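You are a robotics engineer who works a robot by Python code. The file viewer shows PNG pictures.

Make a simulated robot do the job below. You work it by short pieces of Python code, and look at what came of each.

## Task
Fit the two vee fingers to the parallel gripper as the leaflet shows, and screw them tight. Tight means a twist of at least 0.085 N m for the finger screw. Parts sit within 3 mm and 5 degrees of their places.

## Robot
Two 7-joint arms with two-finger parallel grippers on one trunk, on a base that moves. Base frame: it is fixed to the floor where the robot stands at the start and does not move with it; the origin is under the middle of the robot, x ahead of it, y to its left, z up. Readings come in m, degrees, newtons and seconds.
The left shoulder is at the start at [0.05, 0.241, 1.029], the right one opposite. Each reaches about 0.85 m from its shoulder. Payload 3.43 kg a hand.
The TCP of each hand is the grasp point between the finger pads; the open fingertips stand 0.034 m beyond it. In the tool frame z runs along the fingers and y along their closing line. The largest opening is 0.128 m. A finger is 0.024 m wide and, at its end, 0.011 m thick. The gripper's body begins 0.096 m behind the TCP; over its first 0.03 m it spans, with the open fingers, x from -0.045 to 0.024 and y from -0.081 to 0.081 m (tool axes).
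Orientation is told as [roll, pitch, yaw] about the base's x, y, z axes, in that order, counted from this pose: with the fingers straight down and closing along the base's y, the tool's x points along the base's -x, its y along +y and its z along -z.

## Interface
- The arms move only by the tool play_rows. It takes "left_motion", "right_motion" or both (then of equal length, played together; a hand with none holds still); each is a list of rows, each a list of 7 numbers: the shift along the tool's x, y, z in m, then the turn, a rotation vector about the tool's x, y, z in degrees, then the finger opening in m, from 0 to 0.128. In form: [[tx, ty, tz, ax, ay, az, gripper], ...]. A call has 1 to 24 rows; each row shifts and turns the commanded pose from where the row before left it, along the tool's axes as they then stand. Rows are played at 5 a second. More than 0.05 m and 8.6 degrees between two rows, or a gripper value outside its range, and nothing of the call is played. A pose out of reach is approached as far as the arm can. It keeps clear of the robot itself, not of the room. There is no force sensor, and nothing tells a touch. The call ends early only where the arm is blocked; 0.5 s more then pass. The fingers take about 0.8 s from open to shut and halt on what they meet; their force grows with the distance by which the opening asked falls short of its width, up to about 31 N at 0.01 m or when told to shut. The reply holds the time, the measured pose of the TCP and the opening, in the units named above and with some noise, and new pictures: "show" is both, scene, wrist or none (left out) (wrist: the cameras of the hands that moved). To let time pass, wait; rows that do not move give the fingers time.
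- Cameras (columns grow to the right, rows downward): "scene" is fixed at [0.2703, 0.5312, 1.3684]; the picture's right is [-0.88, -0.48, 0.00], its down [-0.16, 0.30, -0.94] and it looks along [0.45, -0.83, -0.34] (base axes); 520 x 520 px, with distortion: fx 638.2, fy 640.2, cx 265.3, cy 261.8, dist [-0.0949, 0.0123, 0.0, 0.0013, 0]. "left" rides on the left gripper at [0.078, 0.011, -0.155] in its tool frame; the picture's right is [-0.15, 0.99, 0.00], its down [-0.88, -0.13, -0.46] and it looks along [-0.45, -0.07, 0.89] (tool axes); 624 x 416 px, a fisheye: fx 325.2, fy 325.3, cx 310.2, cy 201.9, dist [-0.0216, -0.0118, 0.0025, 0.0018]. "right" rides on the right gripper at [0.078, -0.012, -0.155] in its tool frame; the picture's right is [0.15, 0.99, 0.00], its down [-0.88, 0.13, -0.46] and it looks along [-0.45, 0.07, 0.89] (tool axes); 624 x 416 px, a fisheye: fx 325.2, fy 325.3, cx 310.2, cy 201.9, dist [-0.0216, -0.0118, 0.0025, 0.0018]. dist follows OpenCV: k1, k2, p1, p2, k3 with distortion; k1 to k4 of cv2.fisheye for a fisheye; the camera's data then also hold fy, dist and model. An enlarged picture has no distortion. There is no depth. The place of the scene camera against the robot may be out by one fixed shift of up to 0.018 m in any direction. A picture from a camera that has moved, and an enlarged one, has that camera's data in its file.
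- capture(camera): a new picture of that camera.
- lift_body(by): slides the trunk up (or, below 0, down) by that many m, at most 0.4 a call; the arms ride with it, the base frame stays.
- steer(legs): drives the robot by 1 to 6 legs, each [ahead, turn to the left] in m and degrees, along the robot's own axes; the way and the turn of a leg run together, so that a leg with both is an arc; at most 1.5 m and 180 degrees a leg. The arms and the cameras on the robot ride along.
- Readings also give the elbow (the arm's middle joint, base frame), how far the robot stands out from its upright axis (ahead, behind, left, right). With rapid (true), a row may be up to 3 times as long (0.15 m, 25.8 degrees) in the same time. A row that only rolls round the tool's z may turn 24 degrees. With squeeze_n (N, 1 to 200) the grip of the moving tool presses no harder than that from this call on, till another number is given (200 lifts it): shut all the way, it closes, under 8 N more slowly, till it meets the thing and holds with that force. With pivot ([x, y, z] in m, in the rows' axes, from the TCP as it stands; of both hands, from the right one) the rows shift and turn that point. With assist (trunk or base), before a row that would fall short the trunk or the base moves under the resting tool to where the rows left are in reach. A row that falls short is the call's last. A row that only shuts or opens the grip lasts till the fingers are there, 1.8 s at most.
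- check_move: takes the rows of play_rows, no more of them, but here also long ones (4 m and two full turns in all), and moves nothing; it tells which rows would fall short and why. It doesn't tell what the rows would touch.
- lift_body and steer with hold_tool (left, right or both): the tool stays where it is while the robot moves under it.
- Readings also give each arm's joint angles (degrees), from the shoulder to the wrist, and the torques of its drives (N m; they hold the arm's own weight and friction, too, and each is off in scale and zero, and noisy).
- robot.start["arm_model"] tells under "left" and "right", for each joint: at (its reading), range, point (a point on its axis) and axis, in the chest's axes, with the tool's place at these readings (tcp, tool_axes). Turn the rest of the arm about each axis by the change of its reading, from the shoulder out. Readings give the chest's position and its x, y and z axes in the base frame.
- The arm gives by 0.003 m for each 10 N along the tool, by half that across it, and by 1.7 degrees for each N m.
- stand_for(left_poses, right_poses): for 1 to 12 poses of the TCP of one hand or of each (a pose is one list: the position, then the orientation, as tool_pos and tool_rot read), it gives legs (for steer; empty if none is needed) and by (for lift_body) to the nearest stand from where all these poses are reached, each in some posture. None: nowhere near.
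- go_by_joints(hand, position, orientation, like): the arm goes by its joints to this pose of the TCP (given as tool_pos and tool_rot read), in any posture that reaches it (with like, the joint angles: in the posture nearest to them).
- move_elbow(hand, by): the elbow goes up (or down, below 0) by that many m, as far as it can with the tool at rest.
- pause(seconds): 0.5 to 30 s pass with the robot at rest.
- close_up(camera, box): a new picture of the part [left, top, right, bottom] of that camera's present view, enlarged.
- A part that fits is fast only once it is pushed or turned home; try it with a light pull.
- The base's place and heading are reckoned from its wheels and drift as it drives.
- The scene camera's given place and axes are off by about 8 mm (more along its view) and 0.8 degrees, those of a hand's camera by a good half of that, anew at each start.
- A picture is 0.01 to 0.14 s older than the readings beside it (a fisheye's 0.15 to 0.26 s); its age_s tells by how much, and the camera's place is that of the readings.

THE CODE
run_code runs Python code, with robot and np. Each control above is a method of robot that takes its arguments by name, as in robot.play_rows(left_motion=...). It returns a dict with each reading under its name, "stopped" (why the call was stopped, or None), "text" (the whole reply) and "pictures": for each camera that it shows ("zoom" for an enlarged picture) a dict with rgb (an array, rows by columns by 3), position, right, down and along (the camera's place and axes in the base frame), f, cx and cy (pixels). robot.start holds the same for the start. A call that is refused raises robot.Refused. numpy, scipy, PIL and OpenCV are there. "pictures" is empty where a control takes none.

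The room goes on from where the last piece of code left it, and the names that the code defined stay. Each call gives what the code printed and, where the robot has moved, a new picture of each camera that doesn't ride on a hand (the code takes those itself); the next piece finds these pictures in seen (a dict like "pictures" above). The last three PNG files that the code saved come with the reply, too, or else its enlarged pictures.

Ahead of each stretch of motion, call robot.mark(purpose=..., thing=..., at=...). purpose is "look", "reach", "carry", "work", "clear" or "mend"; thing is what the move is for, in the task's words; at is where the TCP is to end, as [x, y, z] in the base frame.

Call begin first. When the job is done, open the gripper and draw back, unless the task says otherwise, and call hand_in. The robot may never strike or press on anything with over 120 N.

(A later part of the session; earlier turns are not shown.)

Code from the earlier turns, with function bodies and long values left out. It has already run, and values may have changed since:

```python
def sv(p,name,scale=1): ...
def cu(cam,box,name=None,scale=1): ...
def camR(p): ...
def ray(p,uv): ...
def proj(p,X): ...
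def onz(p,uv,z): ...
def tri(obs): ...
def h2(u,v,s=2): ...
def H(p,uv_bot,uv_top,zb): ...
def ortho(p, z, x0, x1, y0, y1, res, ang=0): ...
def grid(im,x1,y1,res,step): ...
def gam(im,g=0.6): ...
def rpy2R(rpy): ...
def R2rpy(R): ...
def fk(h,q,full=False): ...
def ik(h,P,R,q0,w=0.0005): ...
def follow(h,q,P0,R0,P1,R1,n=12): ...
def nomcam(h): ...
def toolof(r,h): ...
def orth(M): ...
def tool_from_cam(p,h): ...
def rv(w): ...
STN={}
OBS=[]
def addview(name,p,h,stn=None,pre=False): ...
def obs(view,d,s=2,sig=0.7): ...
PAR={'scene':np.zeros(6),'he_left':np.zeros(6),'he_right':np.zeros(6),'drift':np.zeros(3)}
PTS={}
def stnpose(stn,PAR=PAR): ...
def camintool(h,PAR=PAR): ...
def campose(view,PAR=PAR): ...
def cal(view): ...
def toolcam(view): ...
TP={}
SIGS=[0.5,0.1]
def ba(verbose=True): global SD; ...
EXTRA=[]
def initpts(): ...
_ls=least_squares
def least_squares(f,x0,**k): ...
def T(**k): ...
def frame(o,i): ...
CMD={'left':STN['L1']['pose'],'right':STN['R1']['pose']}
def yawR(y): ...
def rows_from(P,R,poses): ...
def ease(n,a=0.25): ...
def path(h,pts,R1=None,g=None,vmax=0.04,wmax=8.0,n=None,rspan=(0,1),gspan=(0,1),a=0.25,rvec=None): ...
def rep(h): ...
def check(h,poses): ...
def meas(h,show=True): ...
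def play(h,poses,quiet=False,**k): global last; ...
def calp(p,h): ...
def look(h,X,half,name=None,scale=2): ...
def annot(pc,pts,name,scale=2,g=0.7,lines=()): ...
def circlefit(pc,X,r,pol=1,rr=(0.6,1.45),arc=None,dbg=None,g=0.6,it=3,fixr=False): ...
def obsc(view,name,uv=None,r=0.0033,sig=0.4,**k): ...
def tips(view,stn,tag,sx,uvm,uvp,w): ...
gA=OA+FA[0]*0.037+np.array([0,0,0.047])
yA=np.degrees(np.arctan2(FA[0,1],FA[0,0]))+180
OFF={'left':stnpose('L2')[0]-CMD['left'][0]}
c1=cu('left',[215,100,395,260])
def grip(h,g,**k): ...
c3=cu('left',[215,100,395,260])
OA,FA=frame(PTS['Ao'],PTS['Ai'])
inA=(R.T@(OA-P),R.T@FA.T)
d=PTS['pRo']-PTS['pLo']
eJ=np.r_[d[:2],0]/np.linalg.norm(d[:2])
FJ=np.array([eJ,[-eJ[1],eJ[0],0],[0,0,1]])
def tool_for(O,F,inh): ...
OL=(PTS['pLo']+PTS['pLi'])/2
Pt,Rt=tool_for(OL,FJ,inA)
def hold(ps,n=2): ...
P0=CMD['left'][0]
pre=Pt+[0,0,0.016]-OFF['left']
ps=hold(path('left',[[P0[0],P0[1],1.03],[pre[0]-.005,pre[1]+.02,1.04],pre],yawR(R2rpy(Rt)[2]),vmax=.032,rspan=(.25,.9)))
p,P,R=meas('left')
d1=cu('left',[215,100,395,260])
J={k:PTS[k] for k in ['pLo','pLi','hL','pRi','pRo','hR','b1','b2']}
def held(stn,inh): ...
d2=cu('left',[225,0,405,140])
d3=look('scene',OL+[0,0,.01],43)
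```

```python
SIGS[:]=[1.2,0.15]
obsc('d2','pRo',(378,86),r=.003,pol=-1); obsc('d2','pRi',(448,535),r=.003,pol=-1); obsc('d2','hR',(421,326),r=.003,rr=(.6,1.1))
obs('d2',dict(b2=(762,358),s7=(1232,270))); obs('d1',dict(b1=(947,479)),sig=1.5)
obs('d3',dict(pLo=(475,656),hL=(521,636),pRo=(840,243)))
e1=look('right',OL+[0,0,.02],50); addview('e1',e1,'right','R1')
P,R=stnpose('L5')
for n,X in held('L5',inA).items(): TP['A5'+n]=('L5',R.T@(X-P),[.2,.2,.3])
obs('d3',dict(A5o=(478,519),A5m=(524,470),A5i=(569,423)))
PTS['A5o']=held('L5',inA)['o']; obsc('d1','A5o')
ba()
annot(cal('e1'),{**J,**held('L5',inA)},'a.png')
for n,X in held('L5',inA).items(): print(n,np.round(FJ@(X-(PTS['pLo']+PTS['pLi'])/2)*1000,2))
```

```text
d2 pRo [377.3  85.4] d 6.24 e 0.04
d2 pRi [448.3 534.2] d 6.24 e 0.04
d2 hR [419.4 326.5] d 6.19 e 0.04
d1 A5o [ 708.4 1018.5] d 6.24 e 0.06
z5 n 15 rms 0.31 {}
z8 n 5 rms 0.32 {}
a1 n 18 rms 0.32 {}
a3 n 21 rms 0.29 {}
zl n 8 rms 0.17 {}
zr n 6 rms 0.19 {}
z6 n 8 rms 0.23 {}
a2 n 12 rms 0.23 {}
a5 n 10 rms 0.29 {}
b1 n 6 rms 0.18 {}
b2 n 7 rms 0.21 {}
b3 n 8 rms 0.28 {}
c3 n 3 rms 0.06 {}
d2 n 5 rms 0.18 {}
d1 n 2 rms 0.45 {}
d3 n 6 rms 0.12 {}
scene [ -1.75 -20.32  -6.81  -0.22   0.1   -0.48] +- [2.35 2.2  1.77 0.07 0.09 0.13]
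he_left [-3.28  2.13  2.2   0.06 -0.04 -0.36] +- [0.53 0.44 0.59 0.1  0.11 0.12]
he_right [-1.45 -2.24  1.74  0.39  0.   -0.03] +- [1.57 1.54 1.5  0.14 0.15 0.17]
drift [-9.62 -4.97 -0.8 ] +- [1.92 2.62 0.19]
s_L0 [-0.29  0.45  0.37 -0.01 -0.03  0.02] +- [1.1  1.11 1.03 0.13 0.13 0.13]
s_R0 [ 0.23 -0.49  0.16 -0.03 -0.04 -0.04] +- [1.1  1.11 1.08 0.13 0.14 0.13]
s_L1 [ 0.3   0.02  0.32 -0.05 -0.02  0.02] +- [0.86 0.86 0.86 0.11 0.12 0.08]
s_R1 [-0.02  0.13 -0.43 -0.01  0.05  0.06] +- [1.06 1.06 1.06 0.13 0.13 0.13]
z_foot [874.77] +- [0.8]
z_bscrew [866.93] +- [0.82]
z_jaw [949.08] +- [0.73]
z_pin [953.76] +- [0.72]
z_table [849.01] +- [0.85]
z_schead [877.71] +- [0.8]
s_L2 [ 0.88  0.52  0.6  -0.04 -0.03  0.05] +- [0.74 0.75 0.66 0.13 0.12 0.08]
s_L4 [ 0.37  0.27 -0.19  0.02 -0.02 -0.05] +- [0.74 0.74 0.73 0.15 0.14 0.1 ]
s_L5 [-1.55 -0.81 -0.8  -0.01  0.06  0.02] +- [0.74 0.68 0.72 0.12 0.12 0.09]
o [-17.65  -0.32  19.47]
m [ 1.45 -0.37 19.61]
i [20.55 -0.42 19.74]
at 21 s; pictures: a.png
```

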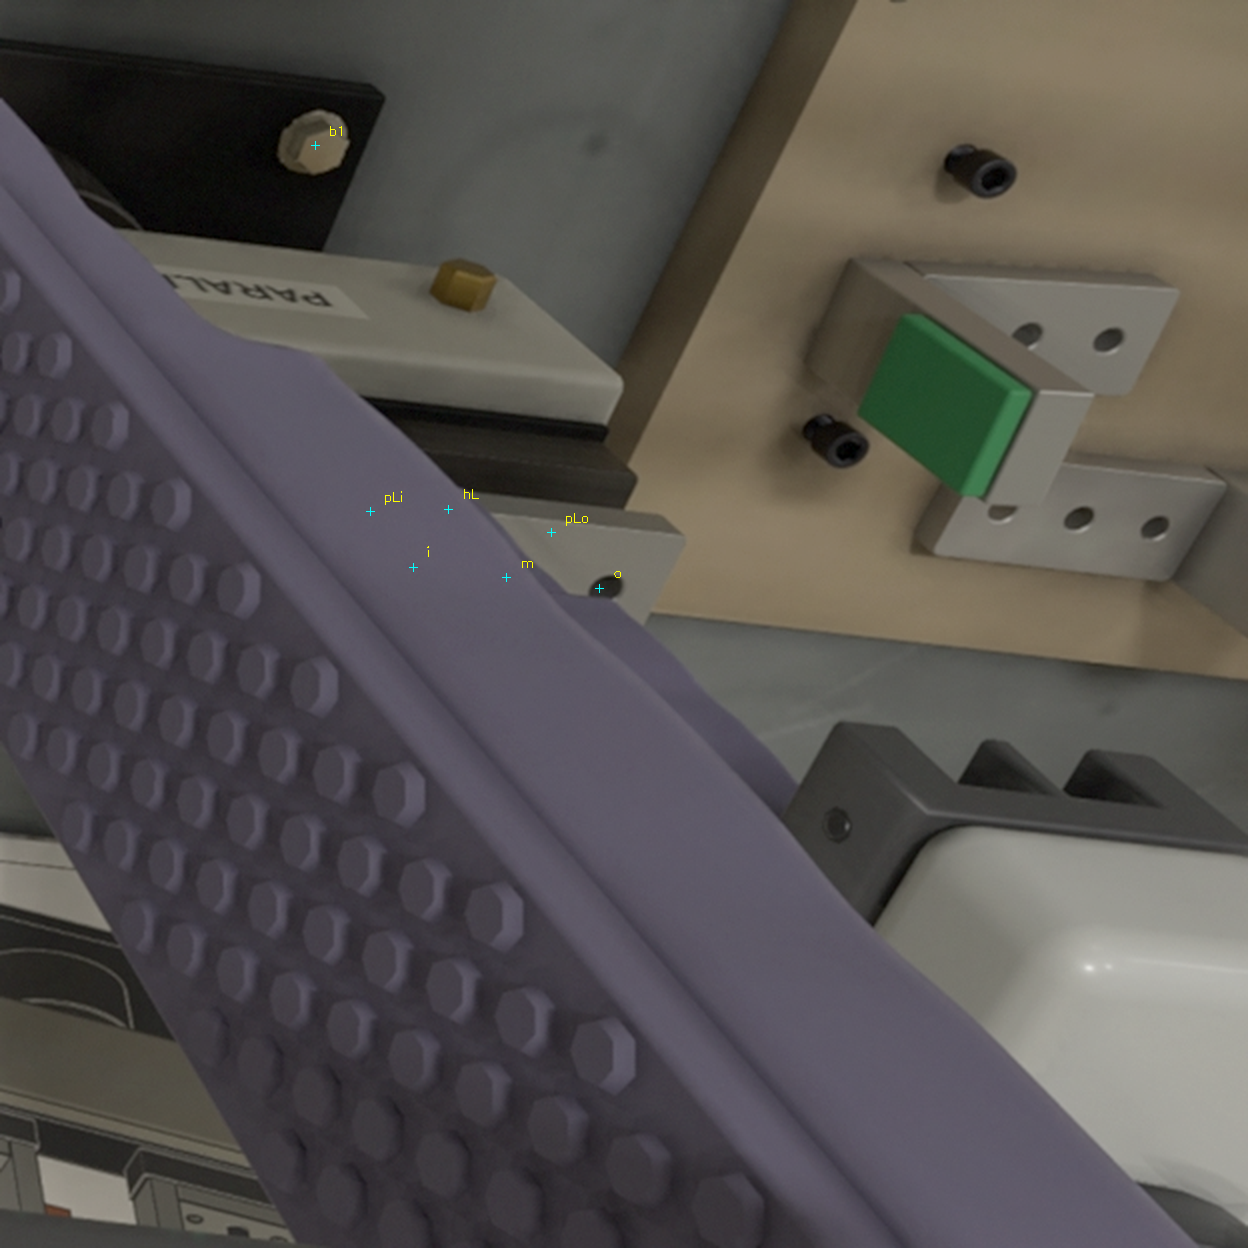

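```python
addview('e1',e1,'right','R2')
obs('e1',dict(sc1=(994,177),sc2=(847,450),G1o=(1108,340),G2m=(1078,518),G2i=(1155,527),s6=(595,145),b1=(321,149)))
obs('e1',dict(A5o=(605,589)),sig=1.0)
def geo(X,Pm):
    a,b=X('pLo')[:2],X('pRo')[:2]; e=(b-a)/np.linalg.norm(b-a); n=np.array([-e[1],e[0]]); o=[(X(k)[:2]-a)@n for k in ('pLi','hL','pRi','hR')]
    o+=[((X('pLo')+X('pLi'))/2-X('hL'))[:2]@e,((X('pRo')+X('pRi'))/2-X('hR'))[:2]@e]
    s=np.linalg.norm(X('pLo')-X('pLi'))
    o+=[np.linalg.norm(X(p)-X(q))-s for p,q in (('pRo','pRi'),('Ao','Ai'),('Bo','Bi'),('G1o','G1i'))]
    for f in ('A','B','G1'): o+=list(((X(f+'o')+X(f+'i'))/2-X(f+'m'))[:2])
    return np.array(o)/0.00003
EXTRA.append(geo)
ba()
def jaws():
    global FJ,eJ
    d=PTS['pRo']-PTS['pLo']; eJ=np.r_[d[:2],0]/np.linalg.norm(d[:2]); FJ=np.array([eJ,[-eJ[1],eJ[0],0],[0,0,1]])
jaws(); print(np.linalg.norm(PTS['pLo']-PTS['pLi']),np.linalg.norm(PTS['hL']-PTS['hR']))
for n in 'omi': print(n,np.round(FJ@(PTS['A5'+n]-PTS['hL'])*1000,2))
print(R2rpy(stnpose('L5')[1]))
```

```text
z5 n 15 rms 0.32 {}
z8 n 5 rms 0.34 {}
a1 n 18 rms 0.32 {}
a3 n 21 rms 0.29 {}
zl n 8 rms 0.17 {}
zr n 6 rms 0.19 {}
z6 n 8 rms 0.25 {}
a2 n 12 rms 0.24 {}
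a5 n 10 rms 0.30 {}
b1 n 6 rms 0.18 {}
b2 n 7 rms 0.19 {}
b3 n 8 rms 0.28 {}
c3 n 3 rms 0.06 {}
d2 n 5 rms 0.25 {}
d1 n 2 rms 0.46 {}
d3 n 6 rms 0.13 {}
e1 n 8 rms 0.24 {}
scene [ -1.78 -20.25  -6.74  -0.22   0.1   -0.47] +- [2.32 2.17 1.72 0.07 0.09 0.13]
he_left [-3.3   2.11  2.29  0.05 -0.05 -0.37] +- [0.52 0.42 0.55 0.1  0.11 0.12]
he_right [-1.21 -2.85  2.1   0.36 -0.01 -0.06] +- [1.51 1.46 1.42 0.12 0.13 0.15]
drift [-9.45 -4.89 -0.8 ] +- [1.85 2.56 0.19]
s_L0 [-0.37  0.39  0.39 -0.02 -0.02  0.01] +- [1.09 1.09 1.03 0.13 0.13 0.13]
s_R0 [ 0.31 -0.42  0.22 -0.03 -0.05 -0.04] +- [1.09 1.09 1.06 0.13 0.13 0.13]
s_L1 [ 0.32  0.    0.22 -0.04 -0.03  0.03] +- [0.85 0.85 0.85 0.11 0.11 0.08]
s_R1 [ 0.15  0.8  -0.3  -0.03  0.04  0.04] +- [0.94 0.9  0.98 0.11 0.11 0.1 ]
z_foot [874.78] +- [0.79]
z_bscrew [866.97] +- [0.81]
z_jaw [949.08] +- [0.72]
z_pin [953.84] +- [0.71]
z_table [849.04] +- [0.83]
z_schead [877.75] +- [0.79]
s_L2 [ 0.91  0.58  0.68 -0.05 -0.03  0.05] +- [0.74 0.75 0.65 0.12 0.12 0.08]
s_L4 [ 0.4   0.33 -0.15  0.02 -0.02 -0.06] +- [0.74 0.74 0.73 0.15 0.14 0.1 ]
s_L5 [-1.53 -0.73 -0.78  0.01  0.06  0.03] +- [0.72 0.67 0.68 0.11 0.12 0.09]
s_R2 [-0.27 -0.84 -0.24  0.02  0.01  0.02] +- [0.98 0.94 1.04 0.11 0.12 0.11]
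0.0381980815263417 0.13628961584691754
o [-17.68  -0.23  24.3 ]
m [ 1.41 -0.34 24.33]
i [20.51 -0.45 24.33]
[  0.0797   0.315  101.3333]
at 21 s; pictures: none, as the robot has not moved
```

```python
def nudge(h,d,dyaw=0,n=None,g=None,still=2,vmax=.01,quiet=False,drot=None,**k):
    P,R=CMD[h]; R1=rv([0,0,dyaw] if drot is None else drot)@R
    return play(h,hold(path(h,[P+np.array(d)],R1,g,vmax=vmax,n=n),still),quiet,**k)
VIS={'left':(stnpose('L5'),CMD['left'])}
def predict(h):
    (P,R),(Pc,Rc)=VIS[h]; P1,R1=CMD[h]; return P+(P1-Pc),R1@Rc.T@R
def withpose(p,h,P,R):
    p=dict(p); t,Rc=camintool(h); p['position']=P+R@t; p['right'],p['down'],p['along']=Rc@R.T; return p
def pnp(h,hand_obs,scene_obs,P0,R0,srot=0.12):
    def f(x):
        P=P0+x[:3]/1000; R=rv(x[3:])@R0; o=[x[:3]/3,x[3:]/srot]
        for p,X,uv in hand_obs: o.append((proj(withpose(p,h,P,R),X)[0]-uv)/0.4)
        for pc,xt,uv in scene_obs: o.append((proj(pc,P+R@xt)[0]-uv)/0.5)
        return np.concatenate(o)
    s=_ls(f,np.zeros(6),loss='soft_l1',f_scale=2); print('pnp',np.round(s.x,2),'res',np.round(s.fun[6:],1))
    return P0+s.x[:3]/1000,rv(s.x[3:])@R0
def hobs(p,h,P,R,feats):
    pc=withpose(p,h,P,R); out=[]
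    for X,r,k in feats:
        Y,rr,e=circlefit(pc,X,r,**k); print('  feat d %.2f e %.2f shift'%(rr*2000,e),np.round((Y-X)[:2]*1000,2)); out.append((p,X,proj(pc,Y)[0]))
    return out
def sobs(pc,P,R,feats):
    out=[]
    for xt,r,k in feats:
        X=P+R@xt; Y,rr,e=circlefit(pc,X,r,**k); print('  sfeat d %.2f e %.2f shift'%(rr*2000,e),np.round((Y-X)[:2]*1000,2)); out.append((pc,xt,proj(pc,Y)[0]))
    return out
P,R=stnpose('L5'); hA={n:R.T@(PTS['A5'+n]-P) for n in 'omi'}
nudge('left',FJ.T@np.array([-1.41-.1,0.34,-8.5])/1000,dyaw=0.3,n=3)
def loc_place(hd,side,z=None):
    p=cu('left',[225,0,405,140]); P,R=predict('left'); R=tool_from_cam(p,'left')[1]
    fe=[(PTS['pRo'],.0031,dict(pol=-1)),(PTS['pRi'],.0031,dict(pol=-1))] if side=='L' else []
    ho=hobs(p,'left',P,R,fe)
    s=calp(look('scene',PTS['h'+side]+[0,0,.015],43),'scene')
    P,R=pnp('left',ho,[],P,R)
    so=sobs(s,P,R,[(hd[n],.0032,dict(rr=(.7,1.3))) for n in 'omi'])
    P,R=pnp('left',ho,so,P,R); VIS['left']=((P,R),CMD['left'])
    for n in 'omi': print(n,np.round(FJ@(P+R@hd[n]-PTS['h'+side])*1000,2))
    annot(s,{**{k:PTS[k] for k in J},**{n:P+R@hd[n] for n in hd}},'a.png'); return P,R
P,R=loc_place(hA,'L')
cu('left',[280,160,390,260],'b.png');
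```

```text
left t 22.4 pos [0.7845, -0.3755, 1.011] rot [0.1, 0.2, 102.0] w 0.0274 q [119.3, 21.7, -108.5, 89.1, -62.6, 84.2, -27.0] tq [9.97, 0.21, 9.08, -2.24, 0.1, -0.1, -0.01] chest [0.3372, -0.5432, 1.1289]
  feat d 6.21 e 0.03 shift [-0.36 -0.05]
  feat d 6.18 e 0.04 shift [-0.38  0.01]
pnp [ 0.4  -0.02 -0.35  0.   -0.   -0.  ] res [ 0.  0. -0. -0.]
  sfeat d 5.94 e 0.10 shift [ 0.57 -0.53]
  sfeat d 6.30 e 0.08 shift [ 0.64 -0.44]
  sfeat d 6.05 e 0.10 shift [ 0.77 -0.52]
pnp [ 0.2   0.05  0.26  0.02  0.02 -0.11] res [-0.1  0.3  0.6 -0.5 -0.6 -0.   0.5 -0.1  1.2  0.3]
o [-19.11   0.3   15.73]
m [-0.02  0.36 15.75]
i [19.07  0.41 15.74]
at 22 s; pictures: scene, a.png, b.png
```

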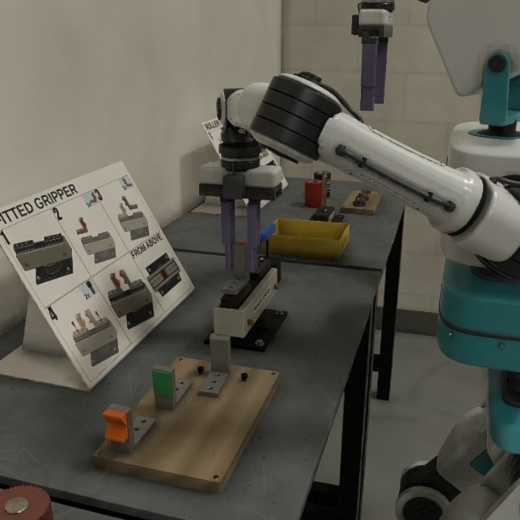

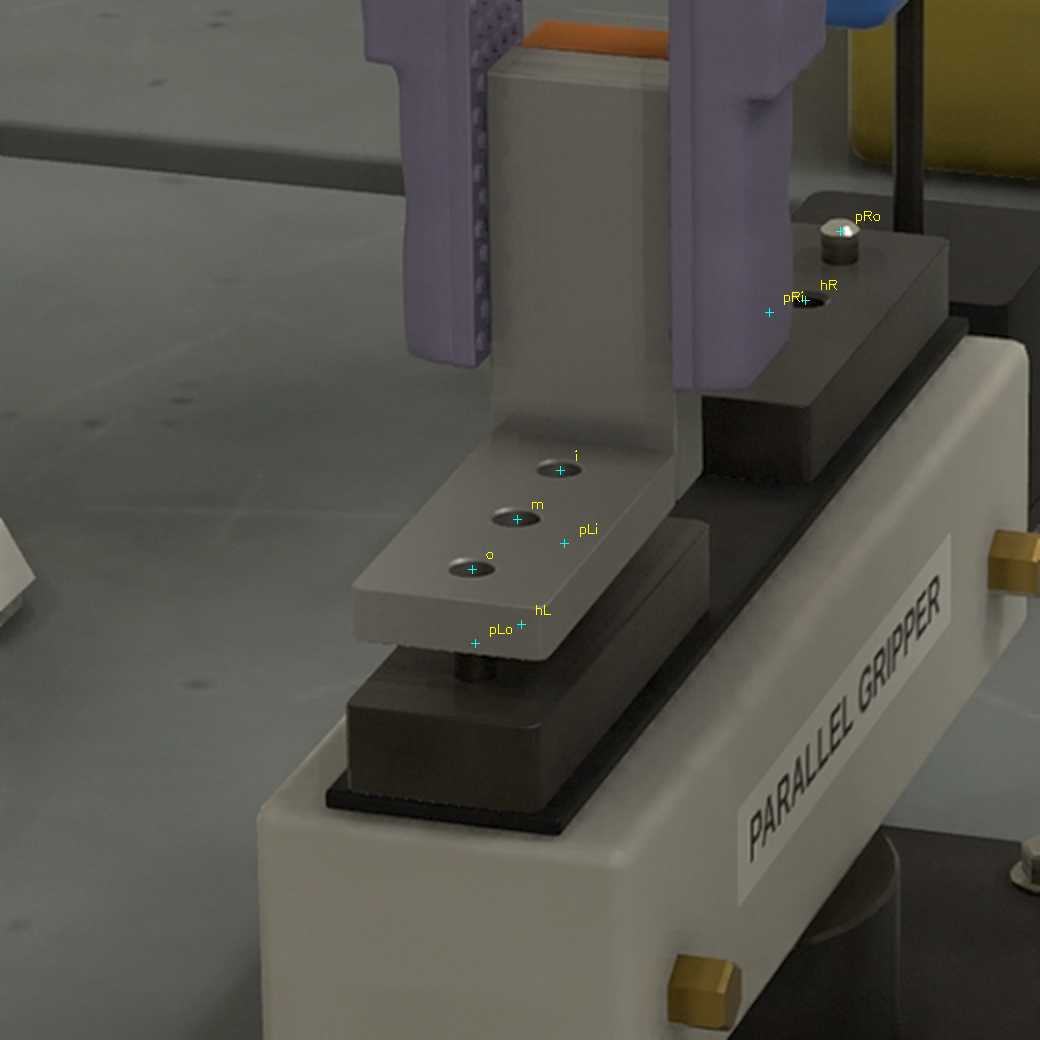

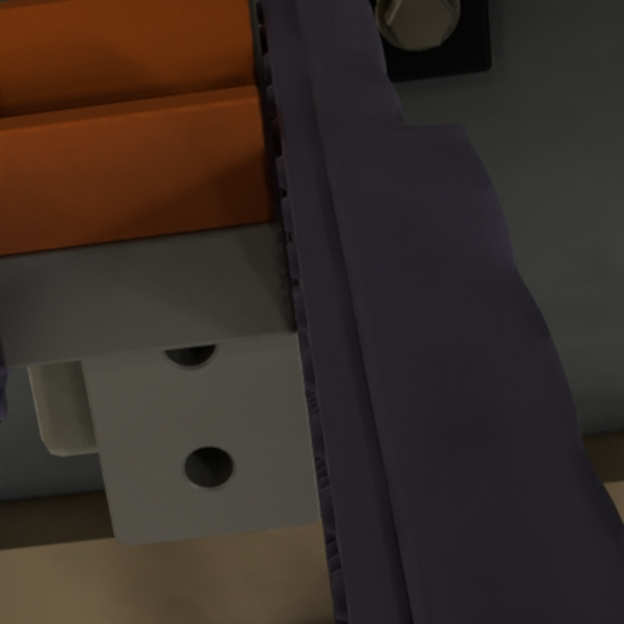

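```python
nudge('left',FJ.T@np.array([0,-0.35,-9.3])/1000,dyaw=-0.1,n=5)
P,R=loc_place(hA,'L')
cu('left',[280,160,390,260],'b.png');
```

```text
left t 23.9 pos [0.7839, -0.377, 1.0022] rot [-0.1, 0.0, 101.9] w 0.0274 q [118.7, 21.7, -108.9, 89.8, -63.4, 83.4, -26.5] tq [9.31, -0.28, 7.75, -1.7, 0.12, -0.06, 0.06] chest [0.337, -0.5433, 1.129]
  feat d 6.18 e 0.01 shift [0.1  0.45]
  feat d 6.12 e 0.03 shift [0.13 0.26]
pnp [-0.19 -0.25  0.97 -0.   -0.   -0.01] res [ 0. -0. -0.  0.]
  sfeat d 5.91 e 0.15 shift [ 0.46 -0.71]
  sfeat d 6.36 e 0.12 shift [ 0.69 -0.79]
  sfeat d 6.07 e 0.11 shift [ 0.81 -0.87]
pnp [ 0.08  0.04  0.38  0.03  0.01 -0.05] res [ 0.   0.4  0.3 -0.6 -0.9 -0.4  0.4  0.1  1.   0.5]
o [-19.13  -0.23   8.03]
m [-0.03 -0.16  7.96]
i [19.06 -0.09  7.87]
at 24 s; pictures: scene, a.png, b.png
```

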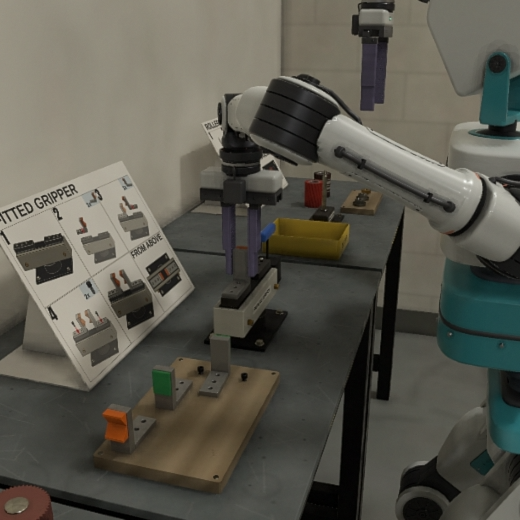

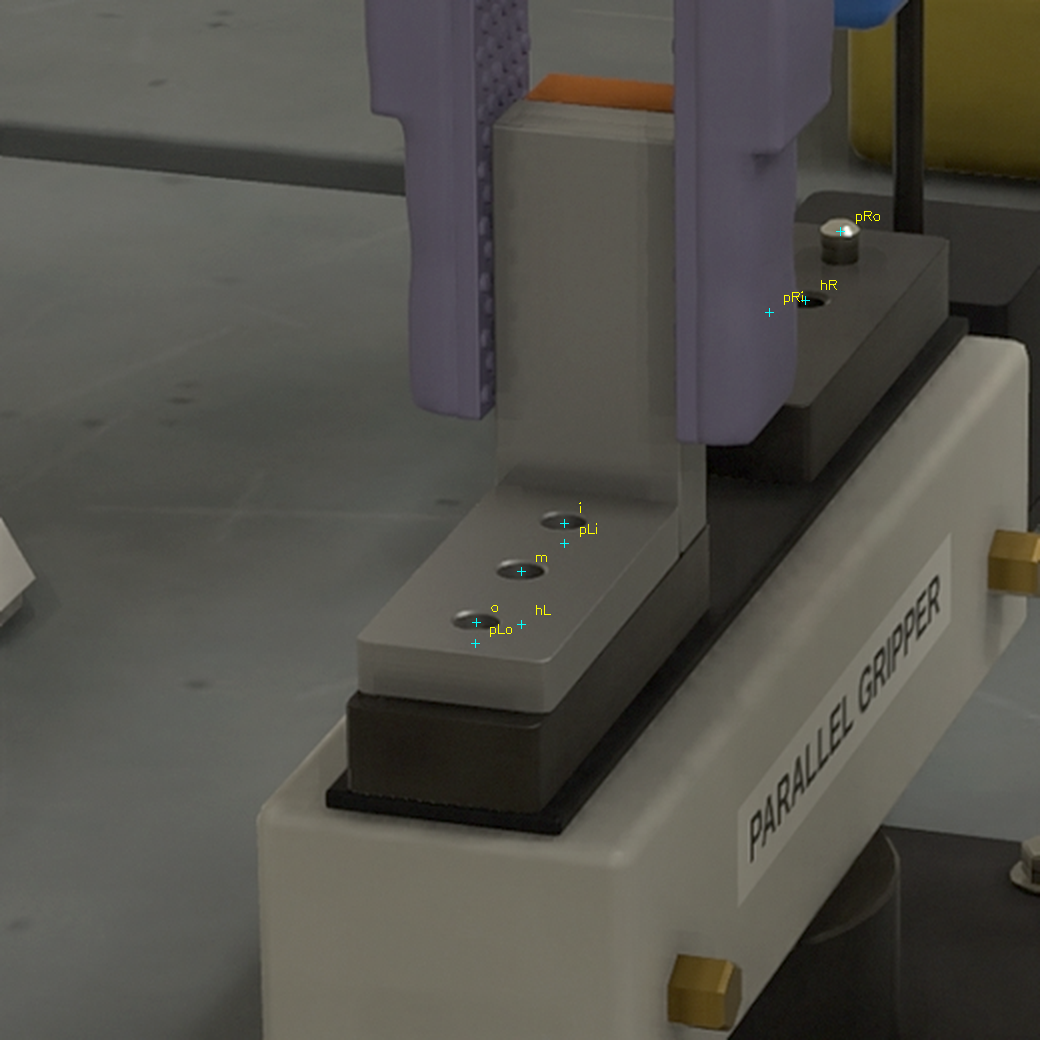

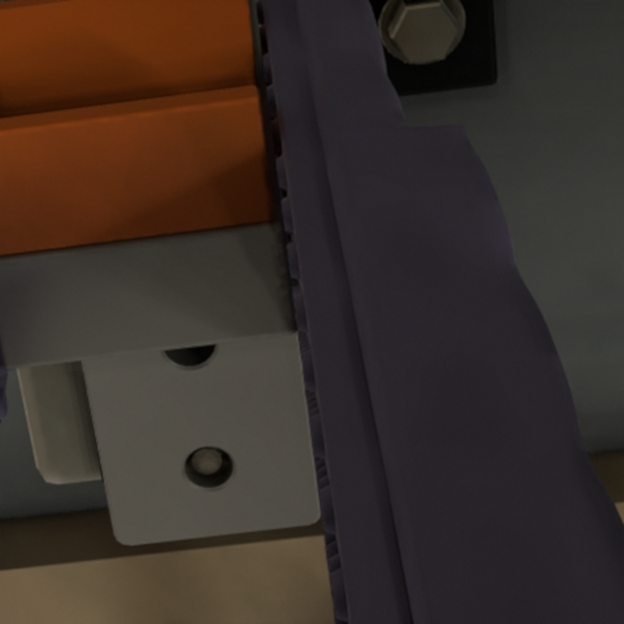

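```python
OB,FB=frame(PTS['Bo'],PTS['Bi']); gB=OB+FB[0]*0.037+np.array([0,0,0.047]); yB=np.degrees(np.arctan2(FB[0,1],FB[0,0]))
print(gB,yB,'vis-cmd',(VIS['left'][0][0]-CMD['left'][0])*1000)
P0=CMD['left'][0]
robot.mark(purpose='clear',thing='first vee finger',at=(P0+[0,0,.06]).tolist())
grip('left',0.05,quiet=True)
robot.mark(purpose='reach',thing='second vee finger',at=gB.tolist())
OFF['left']=np.array([-.0005,.0008,-.0005])
pre=gB+[0,0,0.055]-OFF['left']
ps=hold(path('left',[P0+[0,0,.068],pre+[0.005,-0.03,.06],pre],yawR(yB),0.05,vmax=.042,rspan=(.2,.9)))
print(len(ps)); play('left',ps)
p,P,R=meas('left')
f1=cu('left',[215,60,395,240]); addview('f1',f1,'left','L6'); annot(cal('f1'),{k:PTS[k] for k in ['Bo','Bm','Bi','G2i','G2m','c4','c1']},'a.png')
f2=cu('left',[235,0,415,130]); addview('f2',f2,'left','L6'); annot(cal('f2'),{k:v for k,v in PTS.items() if k[0] in 'BGsc'},'b.png')
f3=look('scene',OL+[0,0,.02],50,'c.png')
```

```text
[0.7381 0.0064 0.9218] 99.82642132544959 vis-cmd [ 0.0253 -0.3893  0.9103]
16
left t 28.0 pos [0.7371, 0.0068, 0.9775] rot [0.1, 0.2, 99.8] w 0.0505 q [118.2, 62.4, -115.9, 76.3, -77.4, 92.5, -79.5] tq [8.47, -4.87, 9.02, -0.82, 0.08, -0.11, 0.04] chest [0.3369, -0.5431, 1.1291]
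left cam-derived [0.7377 0.0089 0.9776] [-0.03  0.09 99.8 ] minus cmd mm [-0.97  3.29  0.3 ] deg [-0.09 -0.05 -0.02]
at 28 s; pictures: scene, a.png, b.png, c.png
```

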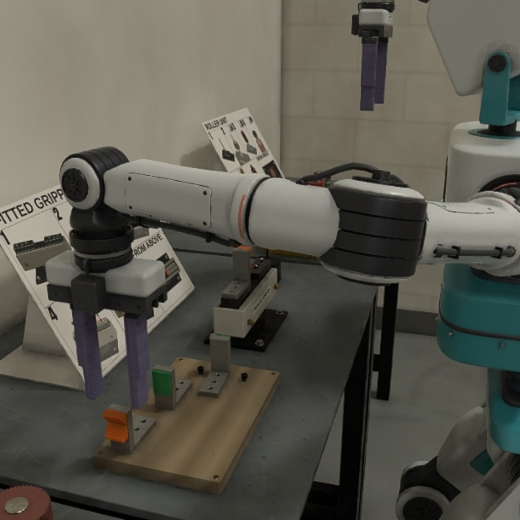

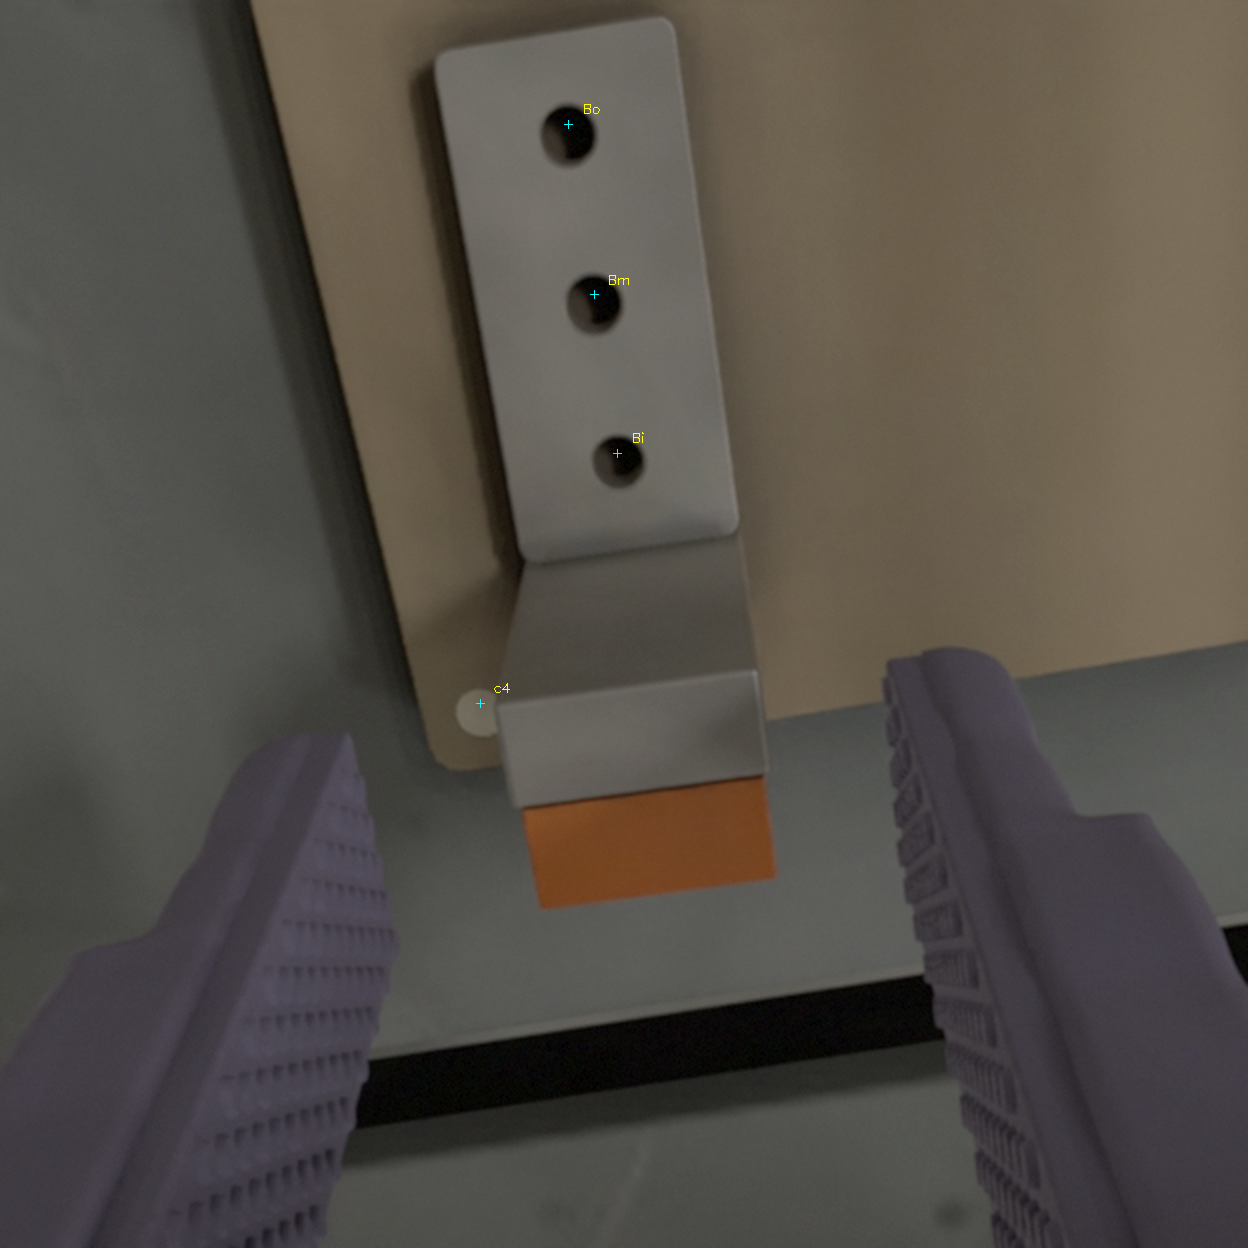

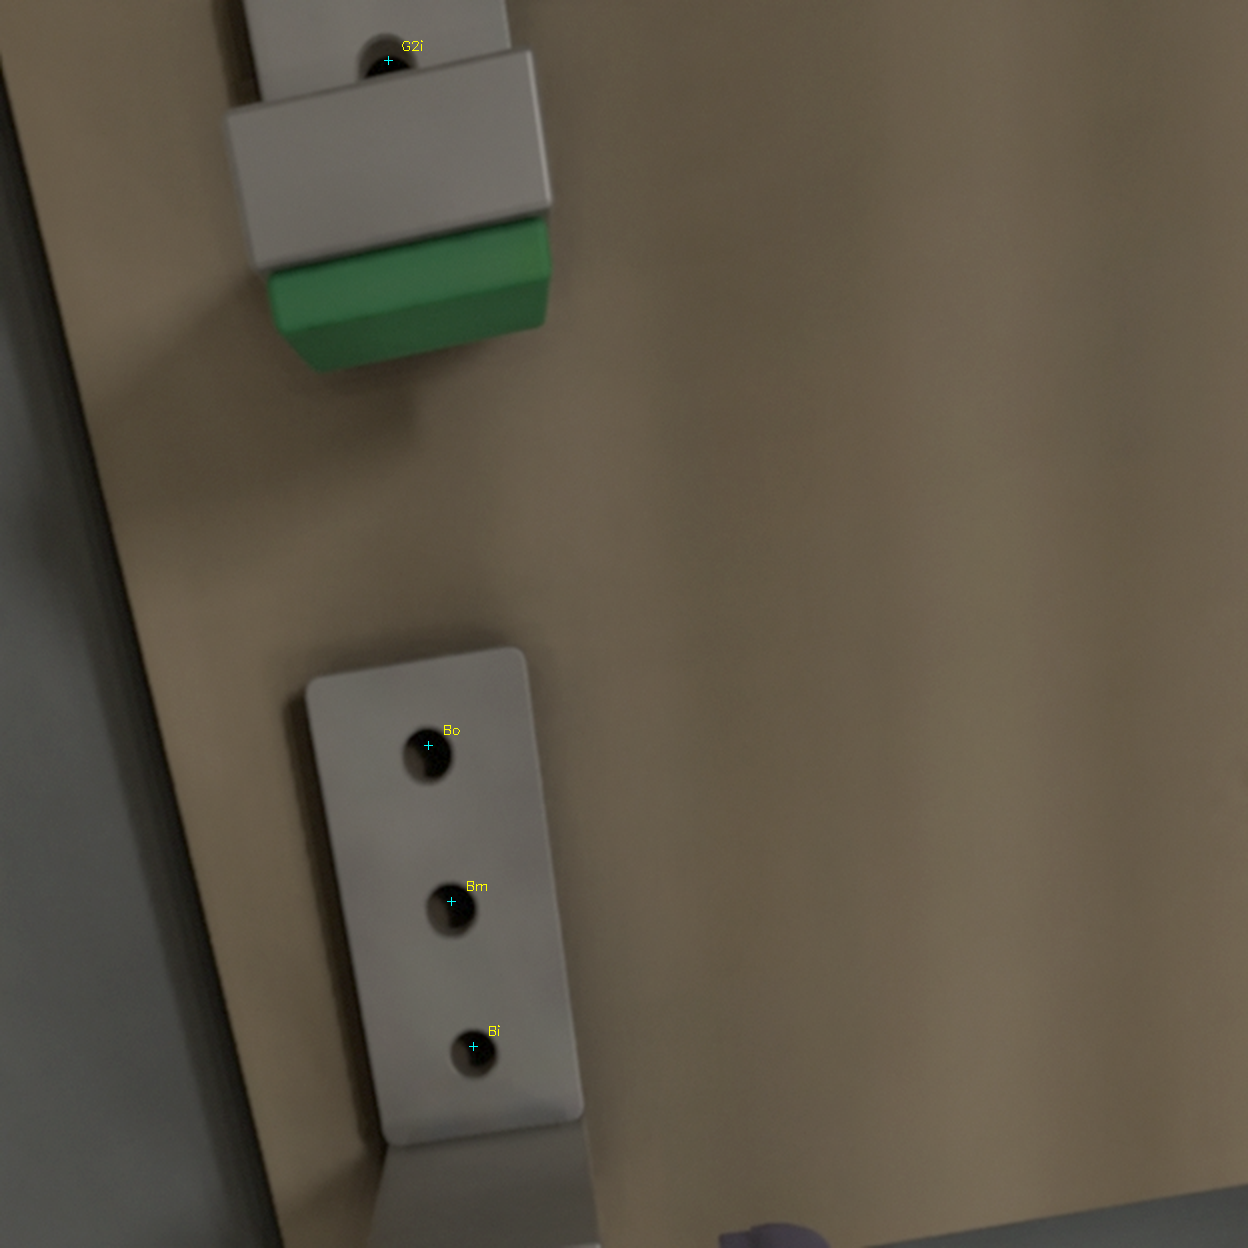

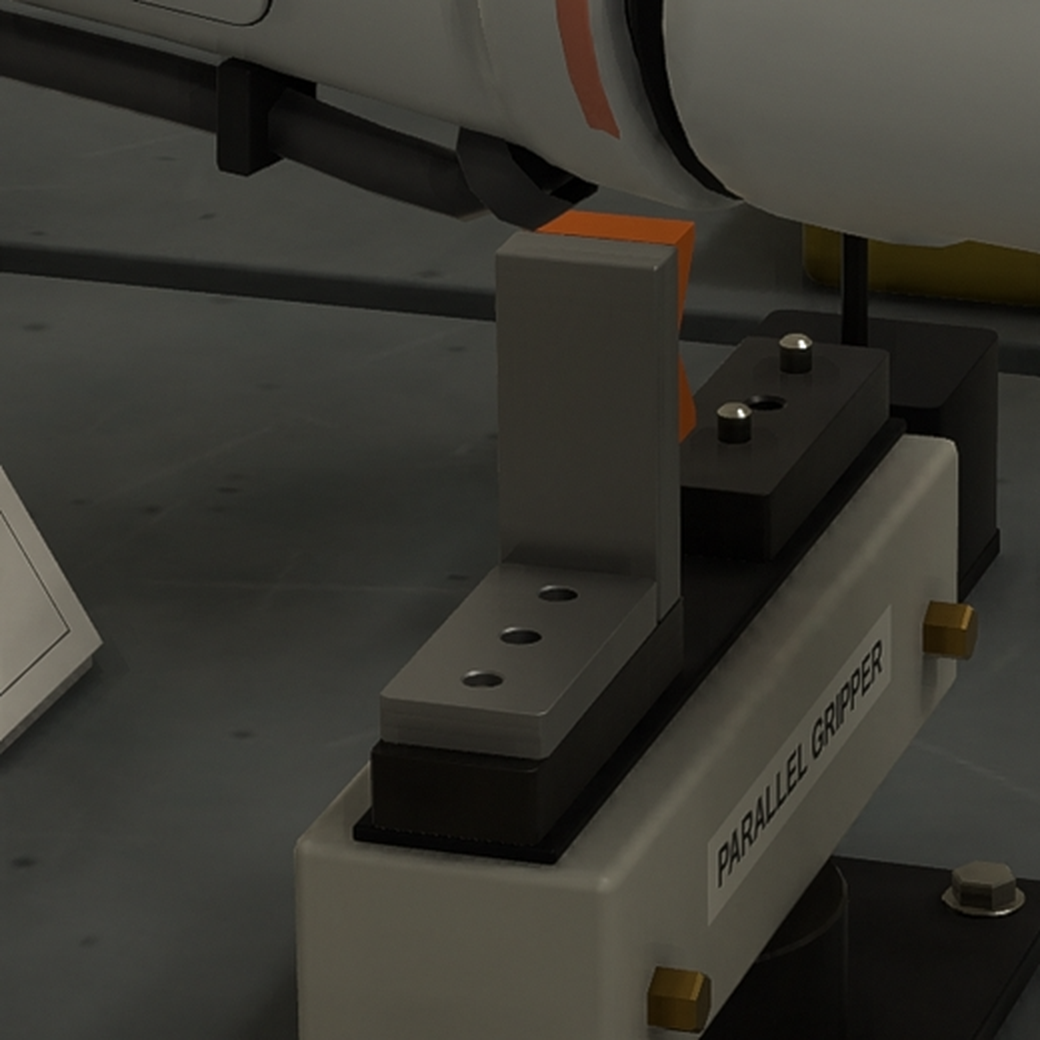

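```python
for n,uv in dict(Bo=(568,135),Bm=(594,304),Bi=(619,462)).items(): obsc('f1',n,uv)
obs('f1',dict(c4=(481,713)),sig=1.0)
ba(False); P,R=stnpose('L6'); print(PAR['s_L6'],(P-CMD['left'][0])*1000,R2rpy(R))
VIS['left']=((P,R),CMD['left'])
OB,FB=frame(PTS['Bo'],PTS['Bi']); gB=OB+FB[0]*0.037+np.array([0,0,0.047]); yB=np.degrees(np.arctan2(FB[0,1],FB[0,0]))
print(gB-P,yB-R2rpy(R)[2])
nudge('left',gB-P,dyaw=yB-R2rpy(R)[2],g=0.044,vmax=.02,still=0)
play('left',hold([(CMD['left'][0],CMD['left'][1],0.0)],1))
p,P,R=meas('left')
g1=cu('left',[215,60,395,240]); addview('g1',g1,'left','L7'); annot(cal('g1'),{k:PTS[k] for k in ['Bo','Bm','Bi','c4','c1']},'a.png')
g2=look('scene',gB-[0,0,.03],55); addview('g2',g2,'scene'); annot(cal('g2'),{k:PTS[k] for k in ['Bo','Bm','Bi','c4','c1']},'b.png')
```

```text
f1 Bo [567.2 135.5] d 6.24 e 0.06
f1 Bm [593.2 304.9] d 6.58 e 0.06
f1 Bi [617.5 462.1] d 6.30 e 0.06
[-0.0449 -0.78    0.1458 -0.0252  0.0025 -0.0351] [-1.017   2.5113  0.4485] [-0.024   0.1164 99.7699]
[ 0.0004 -0.0013 -0.0562] 0.24445230857611477
left t 29.6 pos [0.7369, 0.0051, 0.9204] rot [0.1, 0.0, 100.1] w 0.0487 q [113.2, 63.5, -118.8, 78.8, -78.4, 84.4, -78.0] tq [7.94, -4.62, 9.05, -0.84, 0.08, -0.08, 0.03] chest [0.3385, -0.5447, 1.1295]
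left t 30.4 pos [0.7369, 0.005, 0.9204] rot [0.1, 0.0, 100.1] w 0.0275 q [113.2, 63.4, -118.8, 78.8, -78.4, 84.4, -78.0] tq [8.28, -4.26, 9.25, -1.13, 0.09, -0.17, -0.01] chest [0.3385, -0.5447, 1.1295]
left cam-derived [0.7372 0.0061 0.9204] [ -0.07   0.08 100.08] minus cmd mm [-1.83  1.88 -0.71] deg [-0.06 -0.08  0.  ]
at 30 s; pictures: scene, a.png, b.png
```

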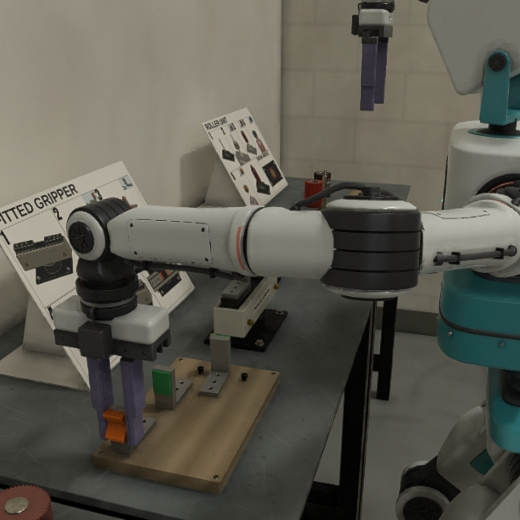

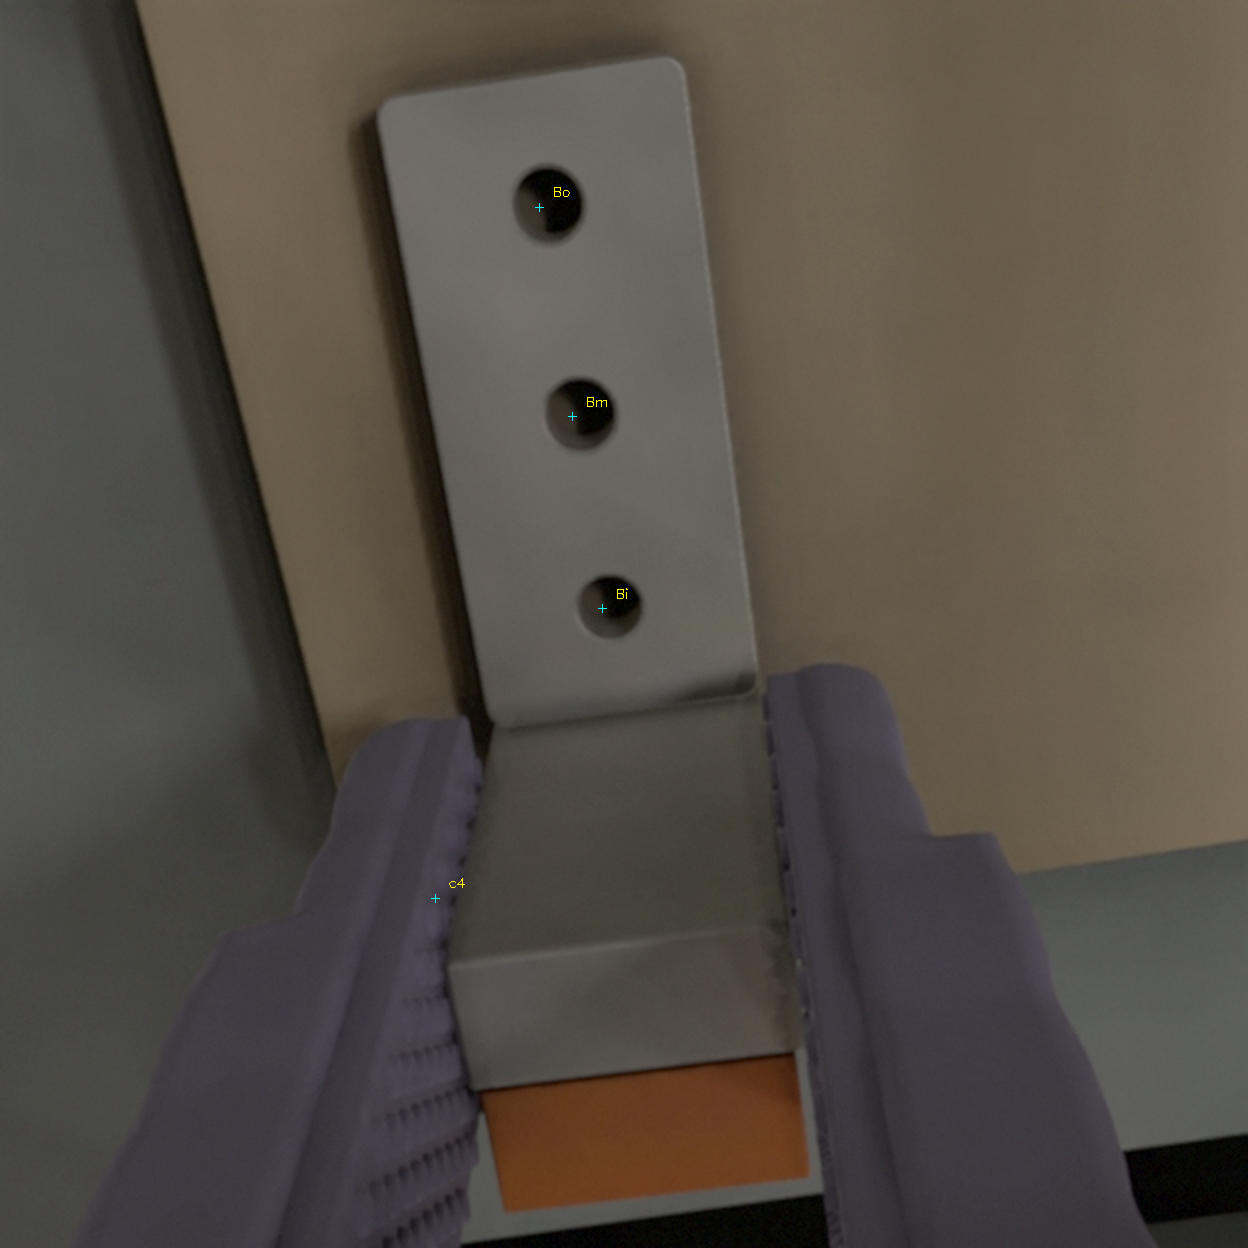

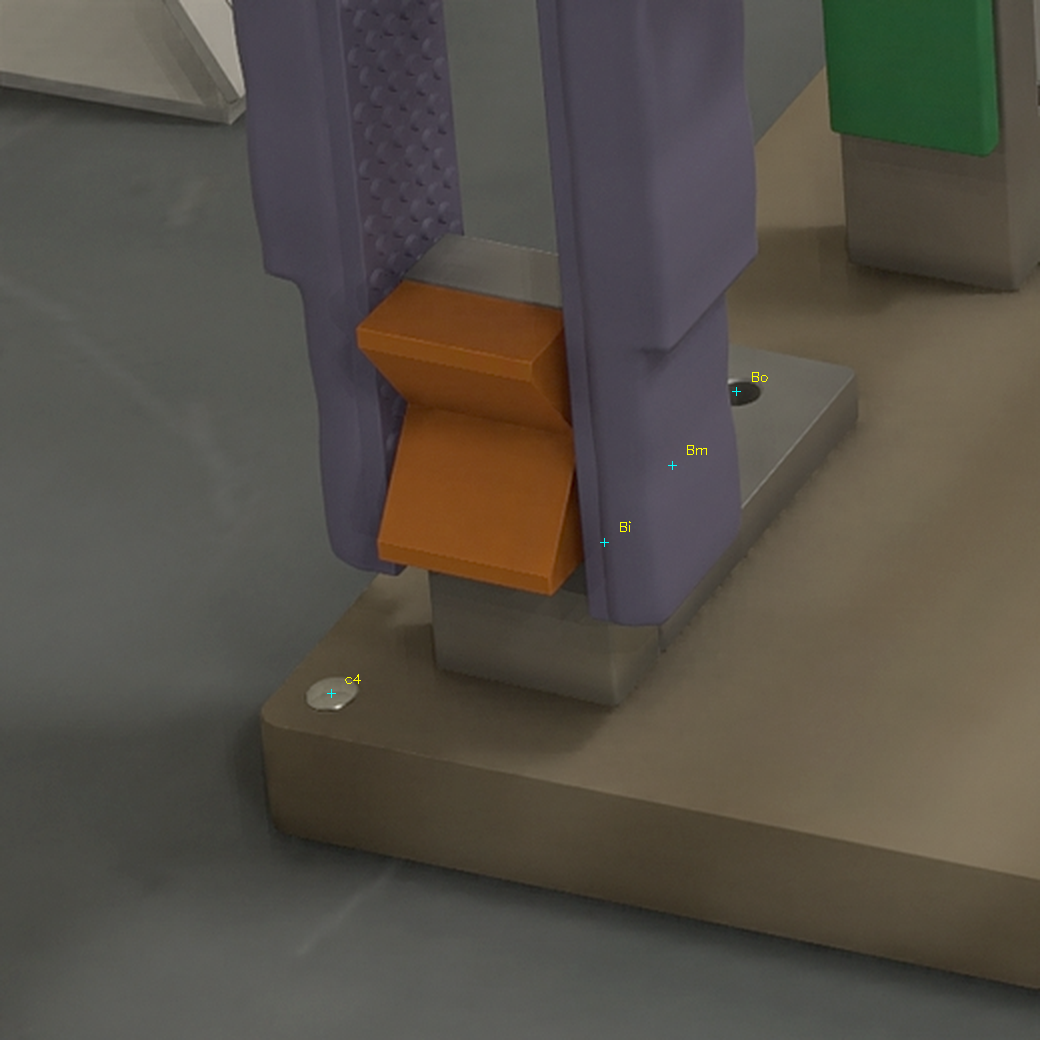

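```python
def inhand_holes(pic,h,guess):
    pc=withpose(pic,h,np.zeros(3),np.eye(3)); out={}
    for n,X in guess.items():
        Y,r,e=circlefit(pc,X,.0032); out[n]=Y; print(n,np.round(Y*1000,2),'d %.2f e %.2f'%(r*2000,e))
    print('spacing',np.linalg.norm(out['o']-out['i'])*1000); return out
P,R=stnpose('L7'); zt_=P[2]-PTS['Bo'][2]; print(zt_)
hB=inhand_holes(g1,'left',{n:onz(withpose(g1,'left',np.zeros(3),np.eye(3)),h2(*uv),zt_) for n,uv in dict(o=(549,203),m=(581,413),i=(610,607)).items()})
def tool_for_holes(hd,side):
    e=(hd['i']-hd['o']); e[2]=0; e/=np.linalg.norm(e)      # in tool frame
    tgt=eJ if side=='L' else -eJ
    e0=yawR(0)@e; y=np.degrees(np.arctan2(tgt[1],tgt[0])-np.arctan2(e0[1],e0[0])); y=(y+90)%360-90
    R=yawR(y); return PTS['h'+side]+[0,0,.008]-R@((hd['o']+hd['i'])/2),y
Pt,yt=tool_for_holes(hB,'R'); print(Pt,yt)
robot.mark(purpose='carry',thing='second vee finger',at=Pt.tolist())
P0=CMD['left'][0]; OFF['left']=np.array([0,-.0004,0]); pre=Pt+[0,0,0.012]-OFF['left']
ps=hold(path('left',[P0+[0,0,.075],[0.765,-0.20,1.085],[pre[0],pre[1]+.002,1.10],pre],yawR(yt),vmax=.036,rspan=(.2,.8),a=.3))
print(len(ps)); print(np.array([p[0] for p in ps])); print(check('left',ps))
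```

```text
0.04584002622966554
o [55.6  -0.04 45.84] d 6.31 e 0.04
m [36.49 -0.06 45.84] d 6.64 e 0.05
i [17.37 -0.08 45.84] d 6.35 e 0.04
spacing 38.23498109195951
[ 0.796  -0.4373  1.0028] 101.70958926393268
24
[[ 0.739   0.0042  0.9289]
 [ 0.739   0.0042  0.942 ]
 [ 0.739   0.0042  0.9603]
 [ 0.7396 -0.0003  0.9831]
 [ 0.7419 -0.0183  1.005 ]
 [ 0.7458 -0.0489  1.0192]
 [ 0.7498 -0.0804  1.0329]
 [ 0.7538 -0.1119  1.0466]
 [ 0.7578 -0.1434  1.0604]
 [ 0.7619 -0.1754  1.0727]
 [ 0.7662 -0.2085  1.0818]
 [ 0.7706 -0.2424  1.0873]
 [ 0.7751 -0.2766  1.0899]
 [ 0.7796 -0.3108  1.0921]
 [ 0.7841 -0.345   1.0943]
 [ 0.7887 -0.3792  1.0964]
 [ 0.7931 -0.4127  1.096 ]
 [ 0.7957 -0.433   1.077 ]
 [ 0.796  -0.436   1.0539]
 [ 0.796  -0.4364  1.0356]
 [ 0.796  -0.4367  1.0226]
 [ 0.796  -0.4369  1.0148]
 [ 0.796  -0.4369  1.0148]
 [ 0.796  -0.4369  1.0148]]
every row is in reach
at 30 s; pictures: scene
```

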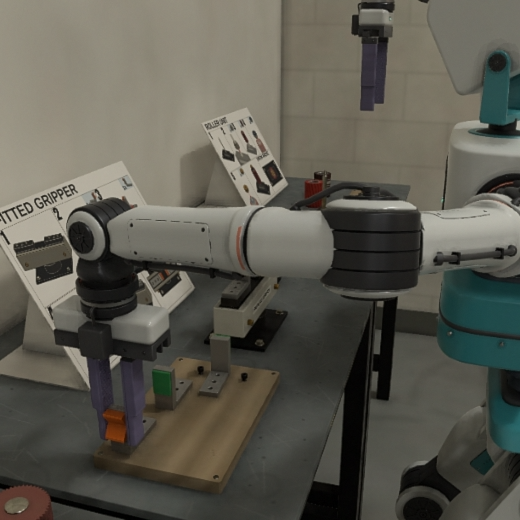

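```python
play('left',ps)
p,P,R=meas('left')
h1=cu('left',[225,40,385,200]); addview('h1',h1,'left','L8')
hB2=inhand_holes(h1,'left',hB)
def heldw(P,R,hd): return {n:P+R@hd[n] for n in hd}
J={k:PTS[k] for k in ['pLo','pLi','hL','pRi','pRo','hR','b1','b2']}
annot(cal('h1'),{**J},'a.png')
h3=look('scene',PTS['hR']+[0,0,.02],43); addview('h3',h3,'scene'); annot(cal('h3'),{**J,**heldw(P,R,hB2)},'b.png')
h4=look('right',PTS['hR']+[0,0,.01],52); addview('h4',h4,'right','R3'); annot(cal('h4'),{**J,**heldw(P,R,hB2)},'c.png')
```

```text
left t 35.3 pos [0.796, -0.4382, 1.0233] rot [-0.3, 0.3, 101.9] w 0.0272 q [119.4, 11.2, -107.1, 80.6, -59.7, 84.9, -24.9] tq [5.8, -0.41, 2.37, -0.47, 0.03, 0.04, 0.04] chest [0.3376, -0.543, 1.1291]
left cam-derived [ 0.7959 -0.4359  1.0232] [ -0.22   0.3  101.81] minus cmd mm [-0.15  1.01  8.45] deg [-0.25 -0.28  0.1 ]
o [56.76  1.27 45.84] d 5.68 e 0.04
m [35.83  0.01 45.84] d 5.64 e 0.17
i [18.44  0.58 45.84] d 5.78 e 0.15
spacing 38.3203743785701
at 35 s; pictures: scene, a.png, b.png, c.png
```

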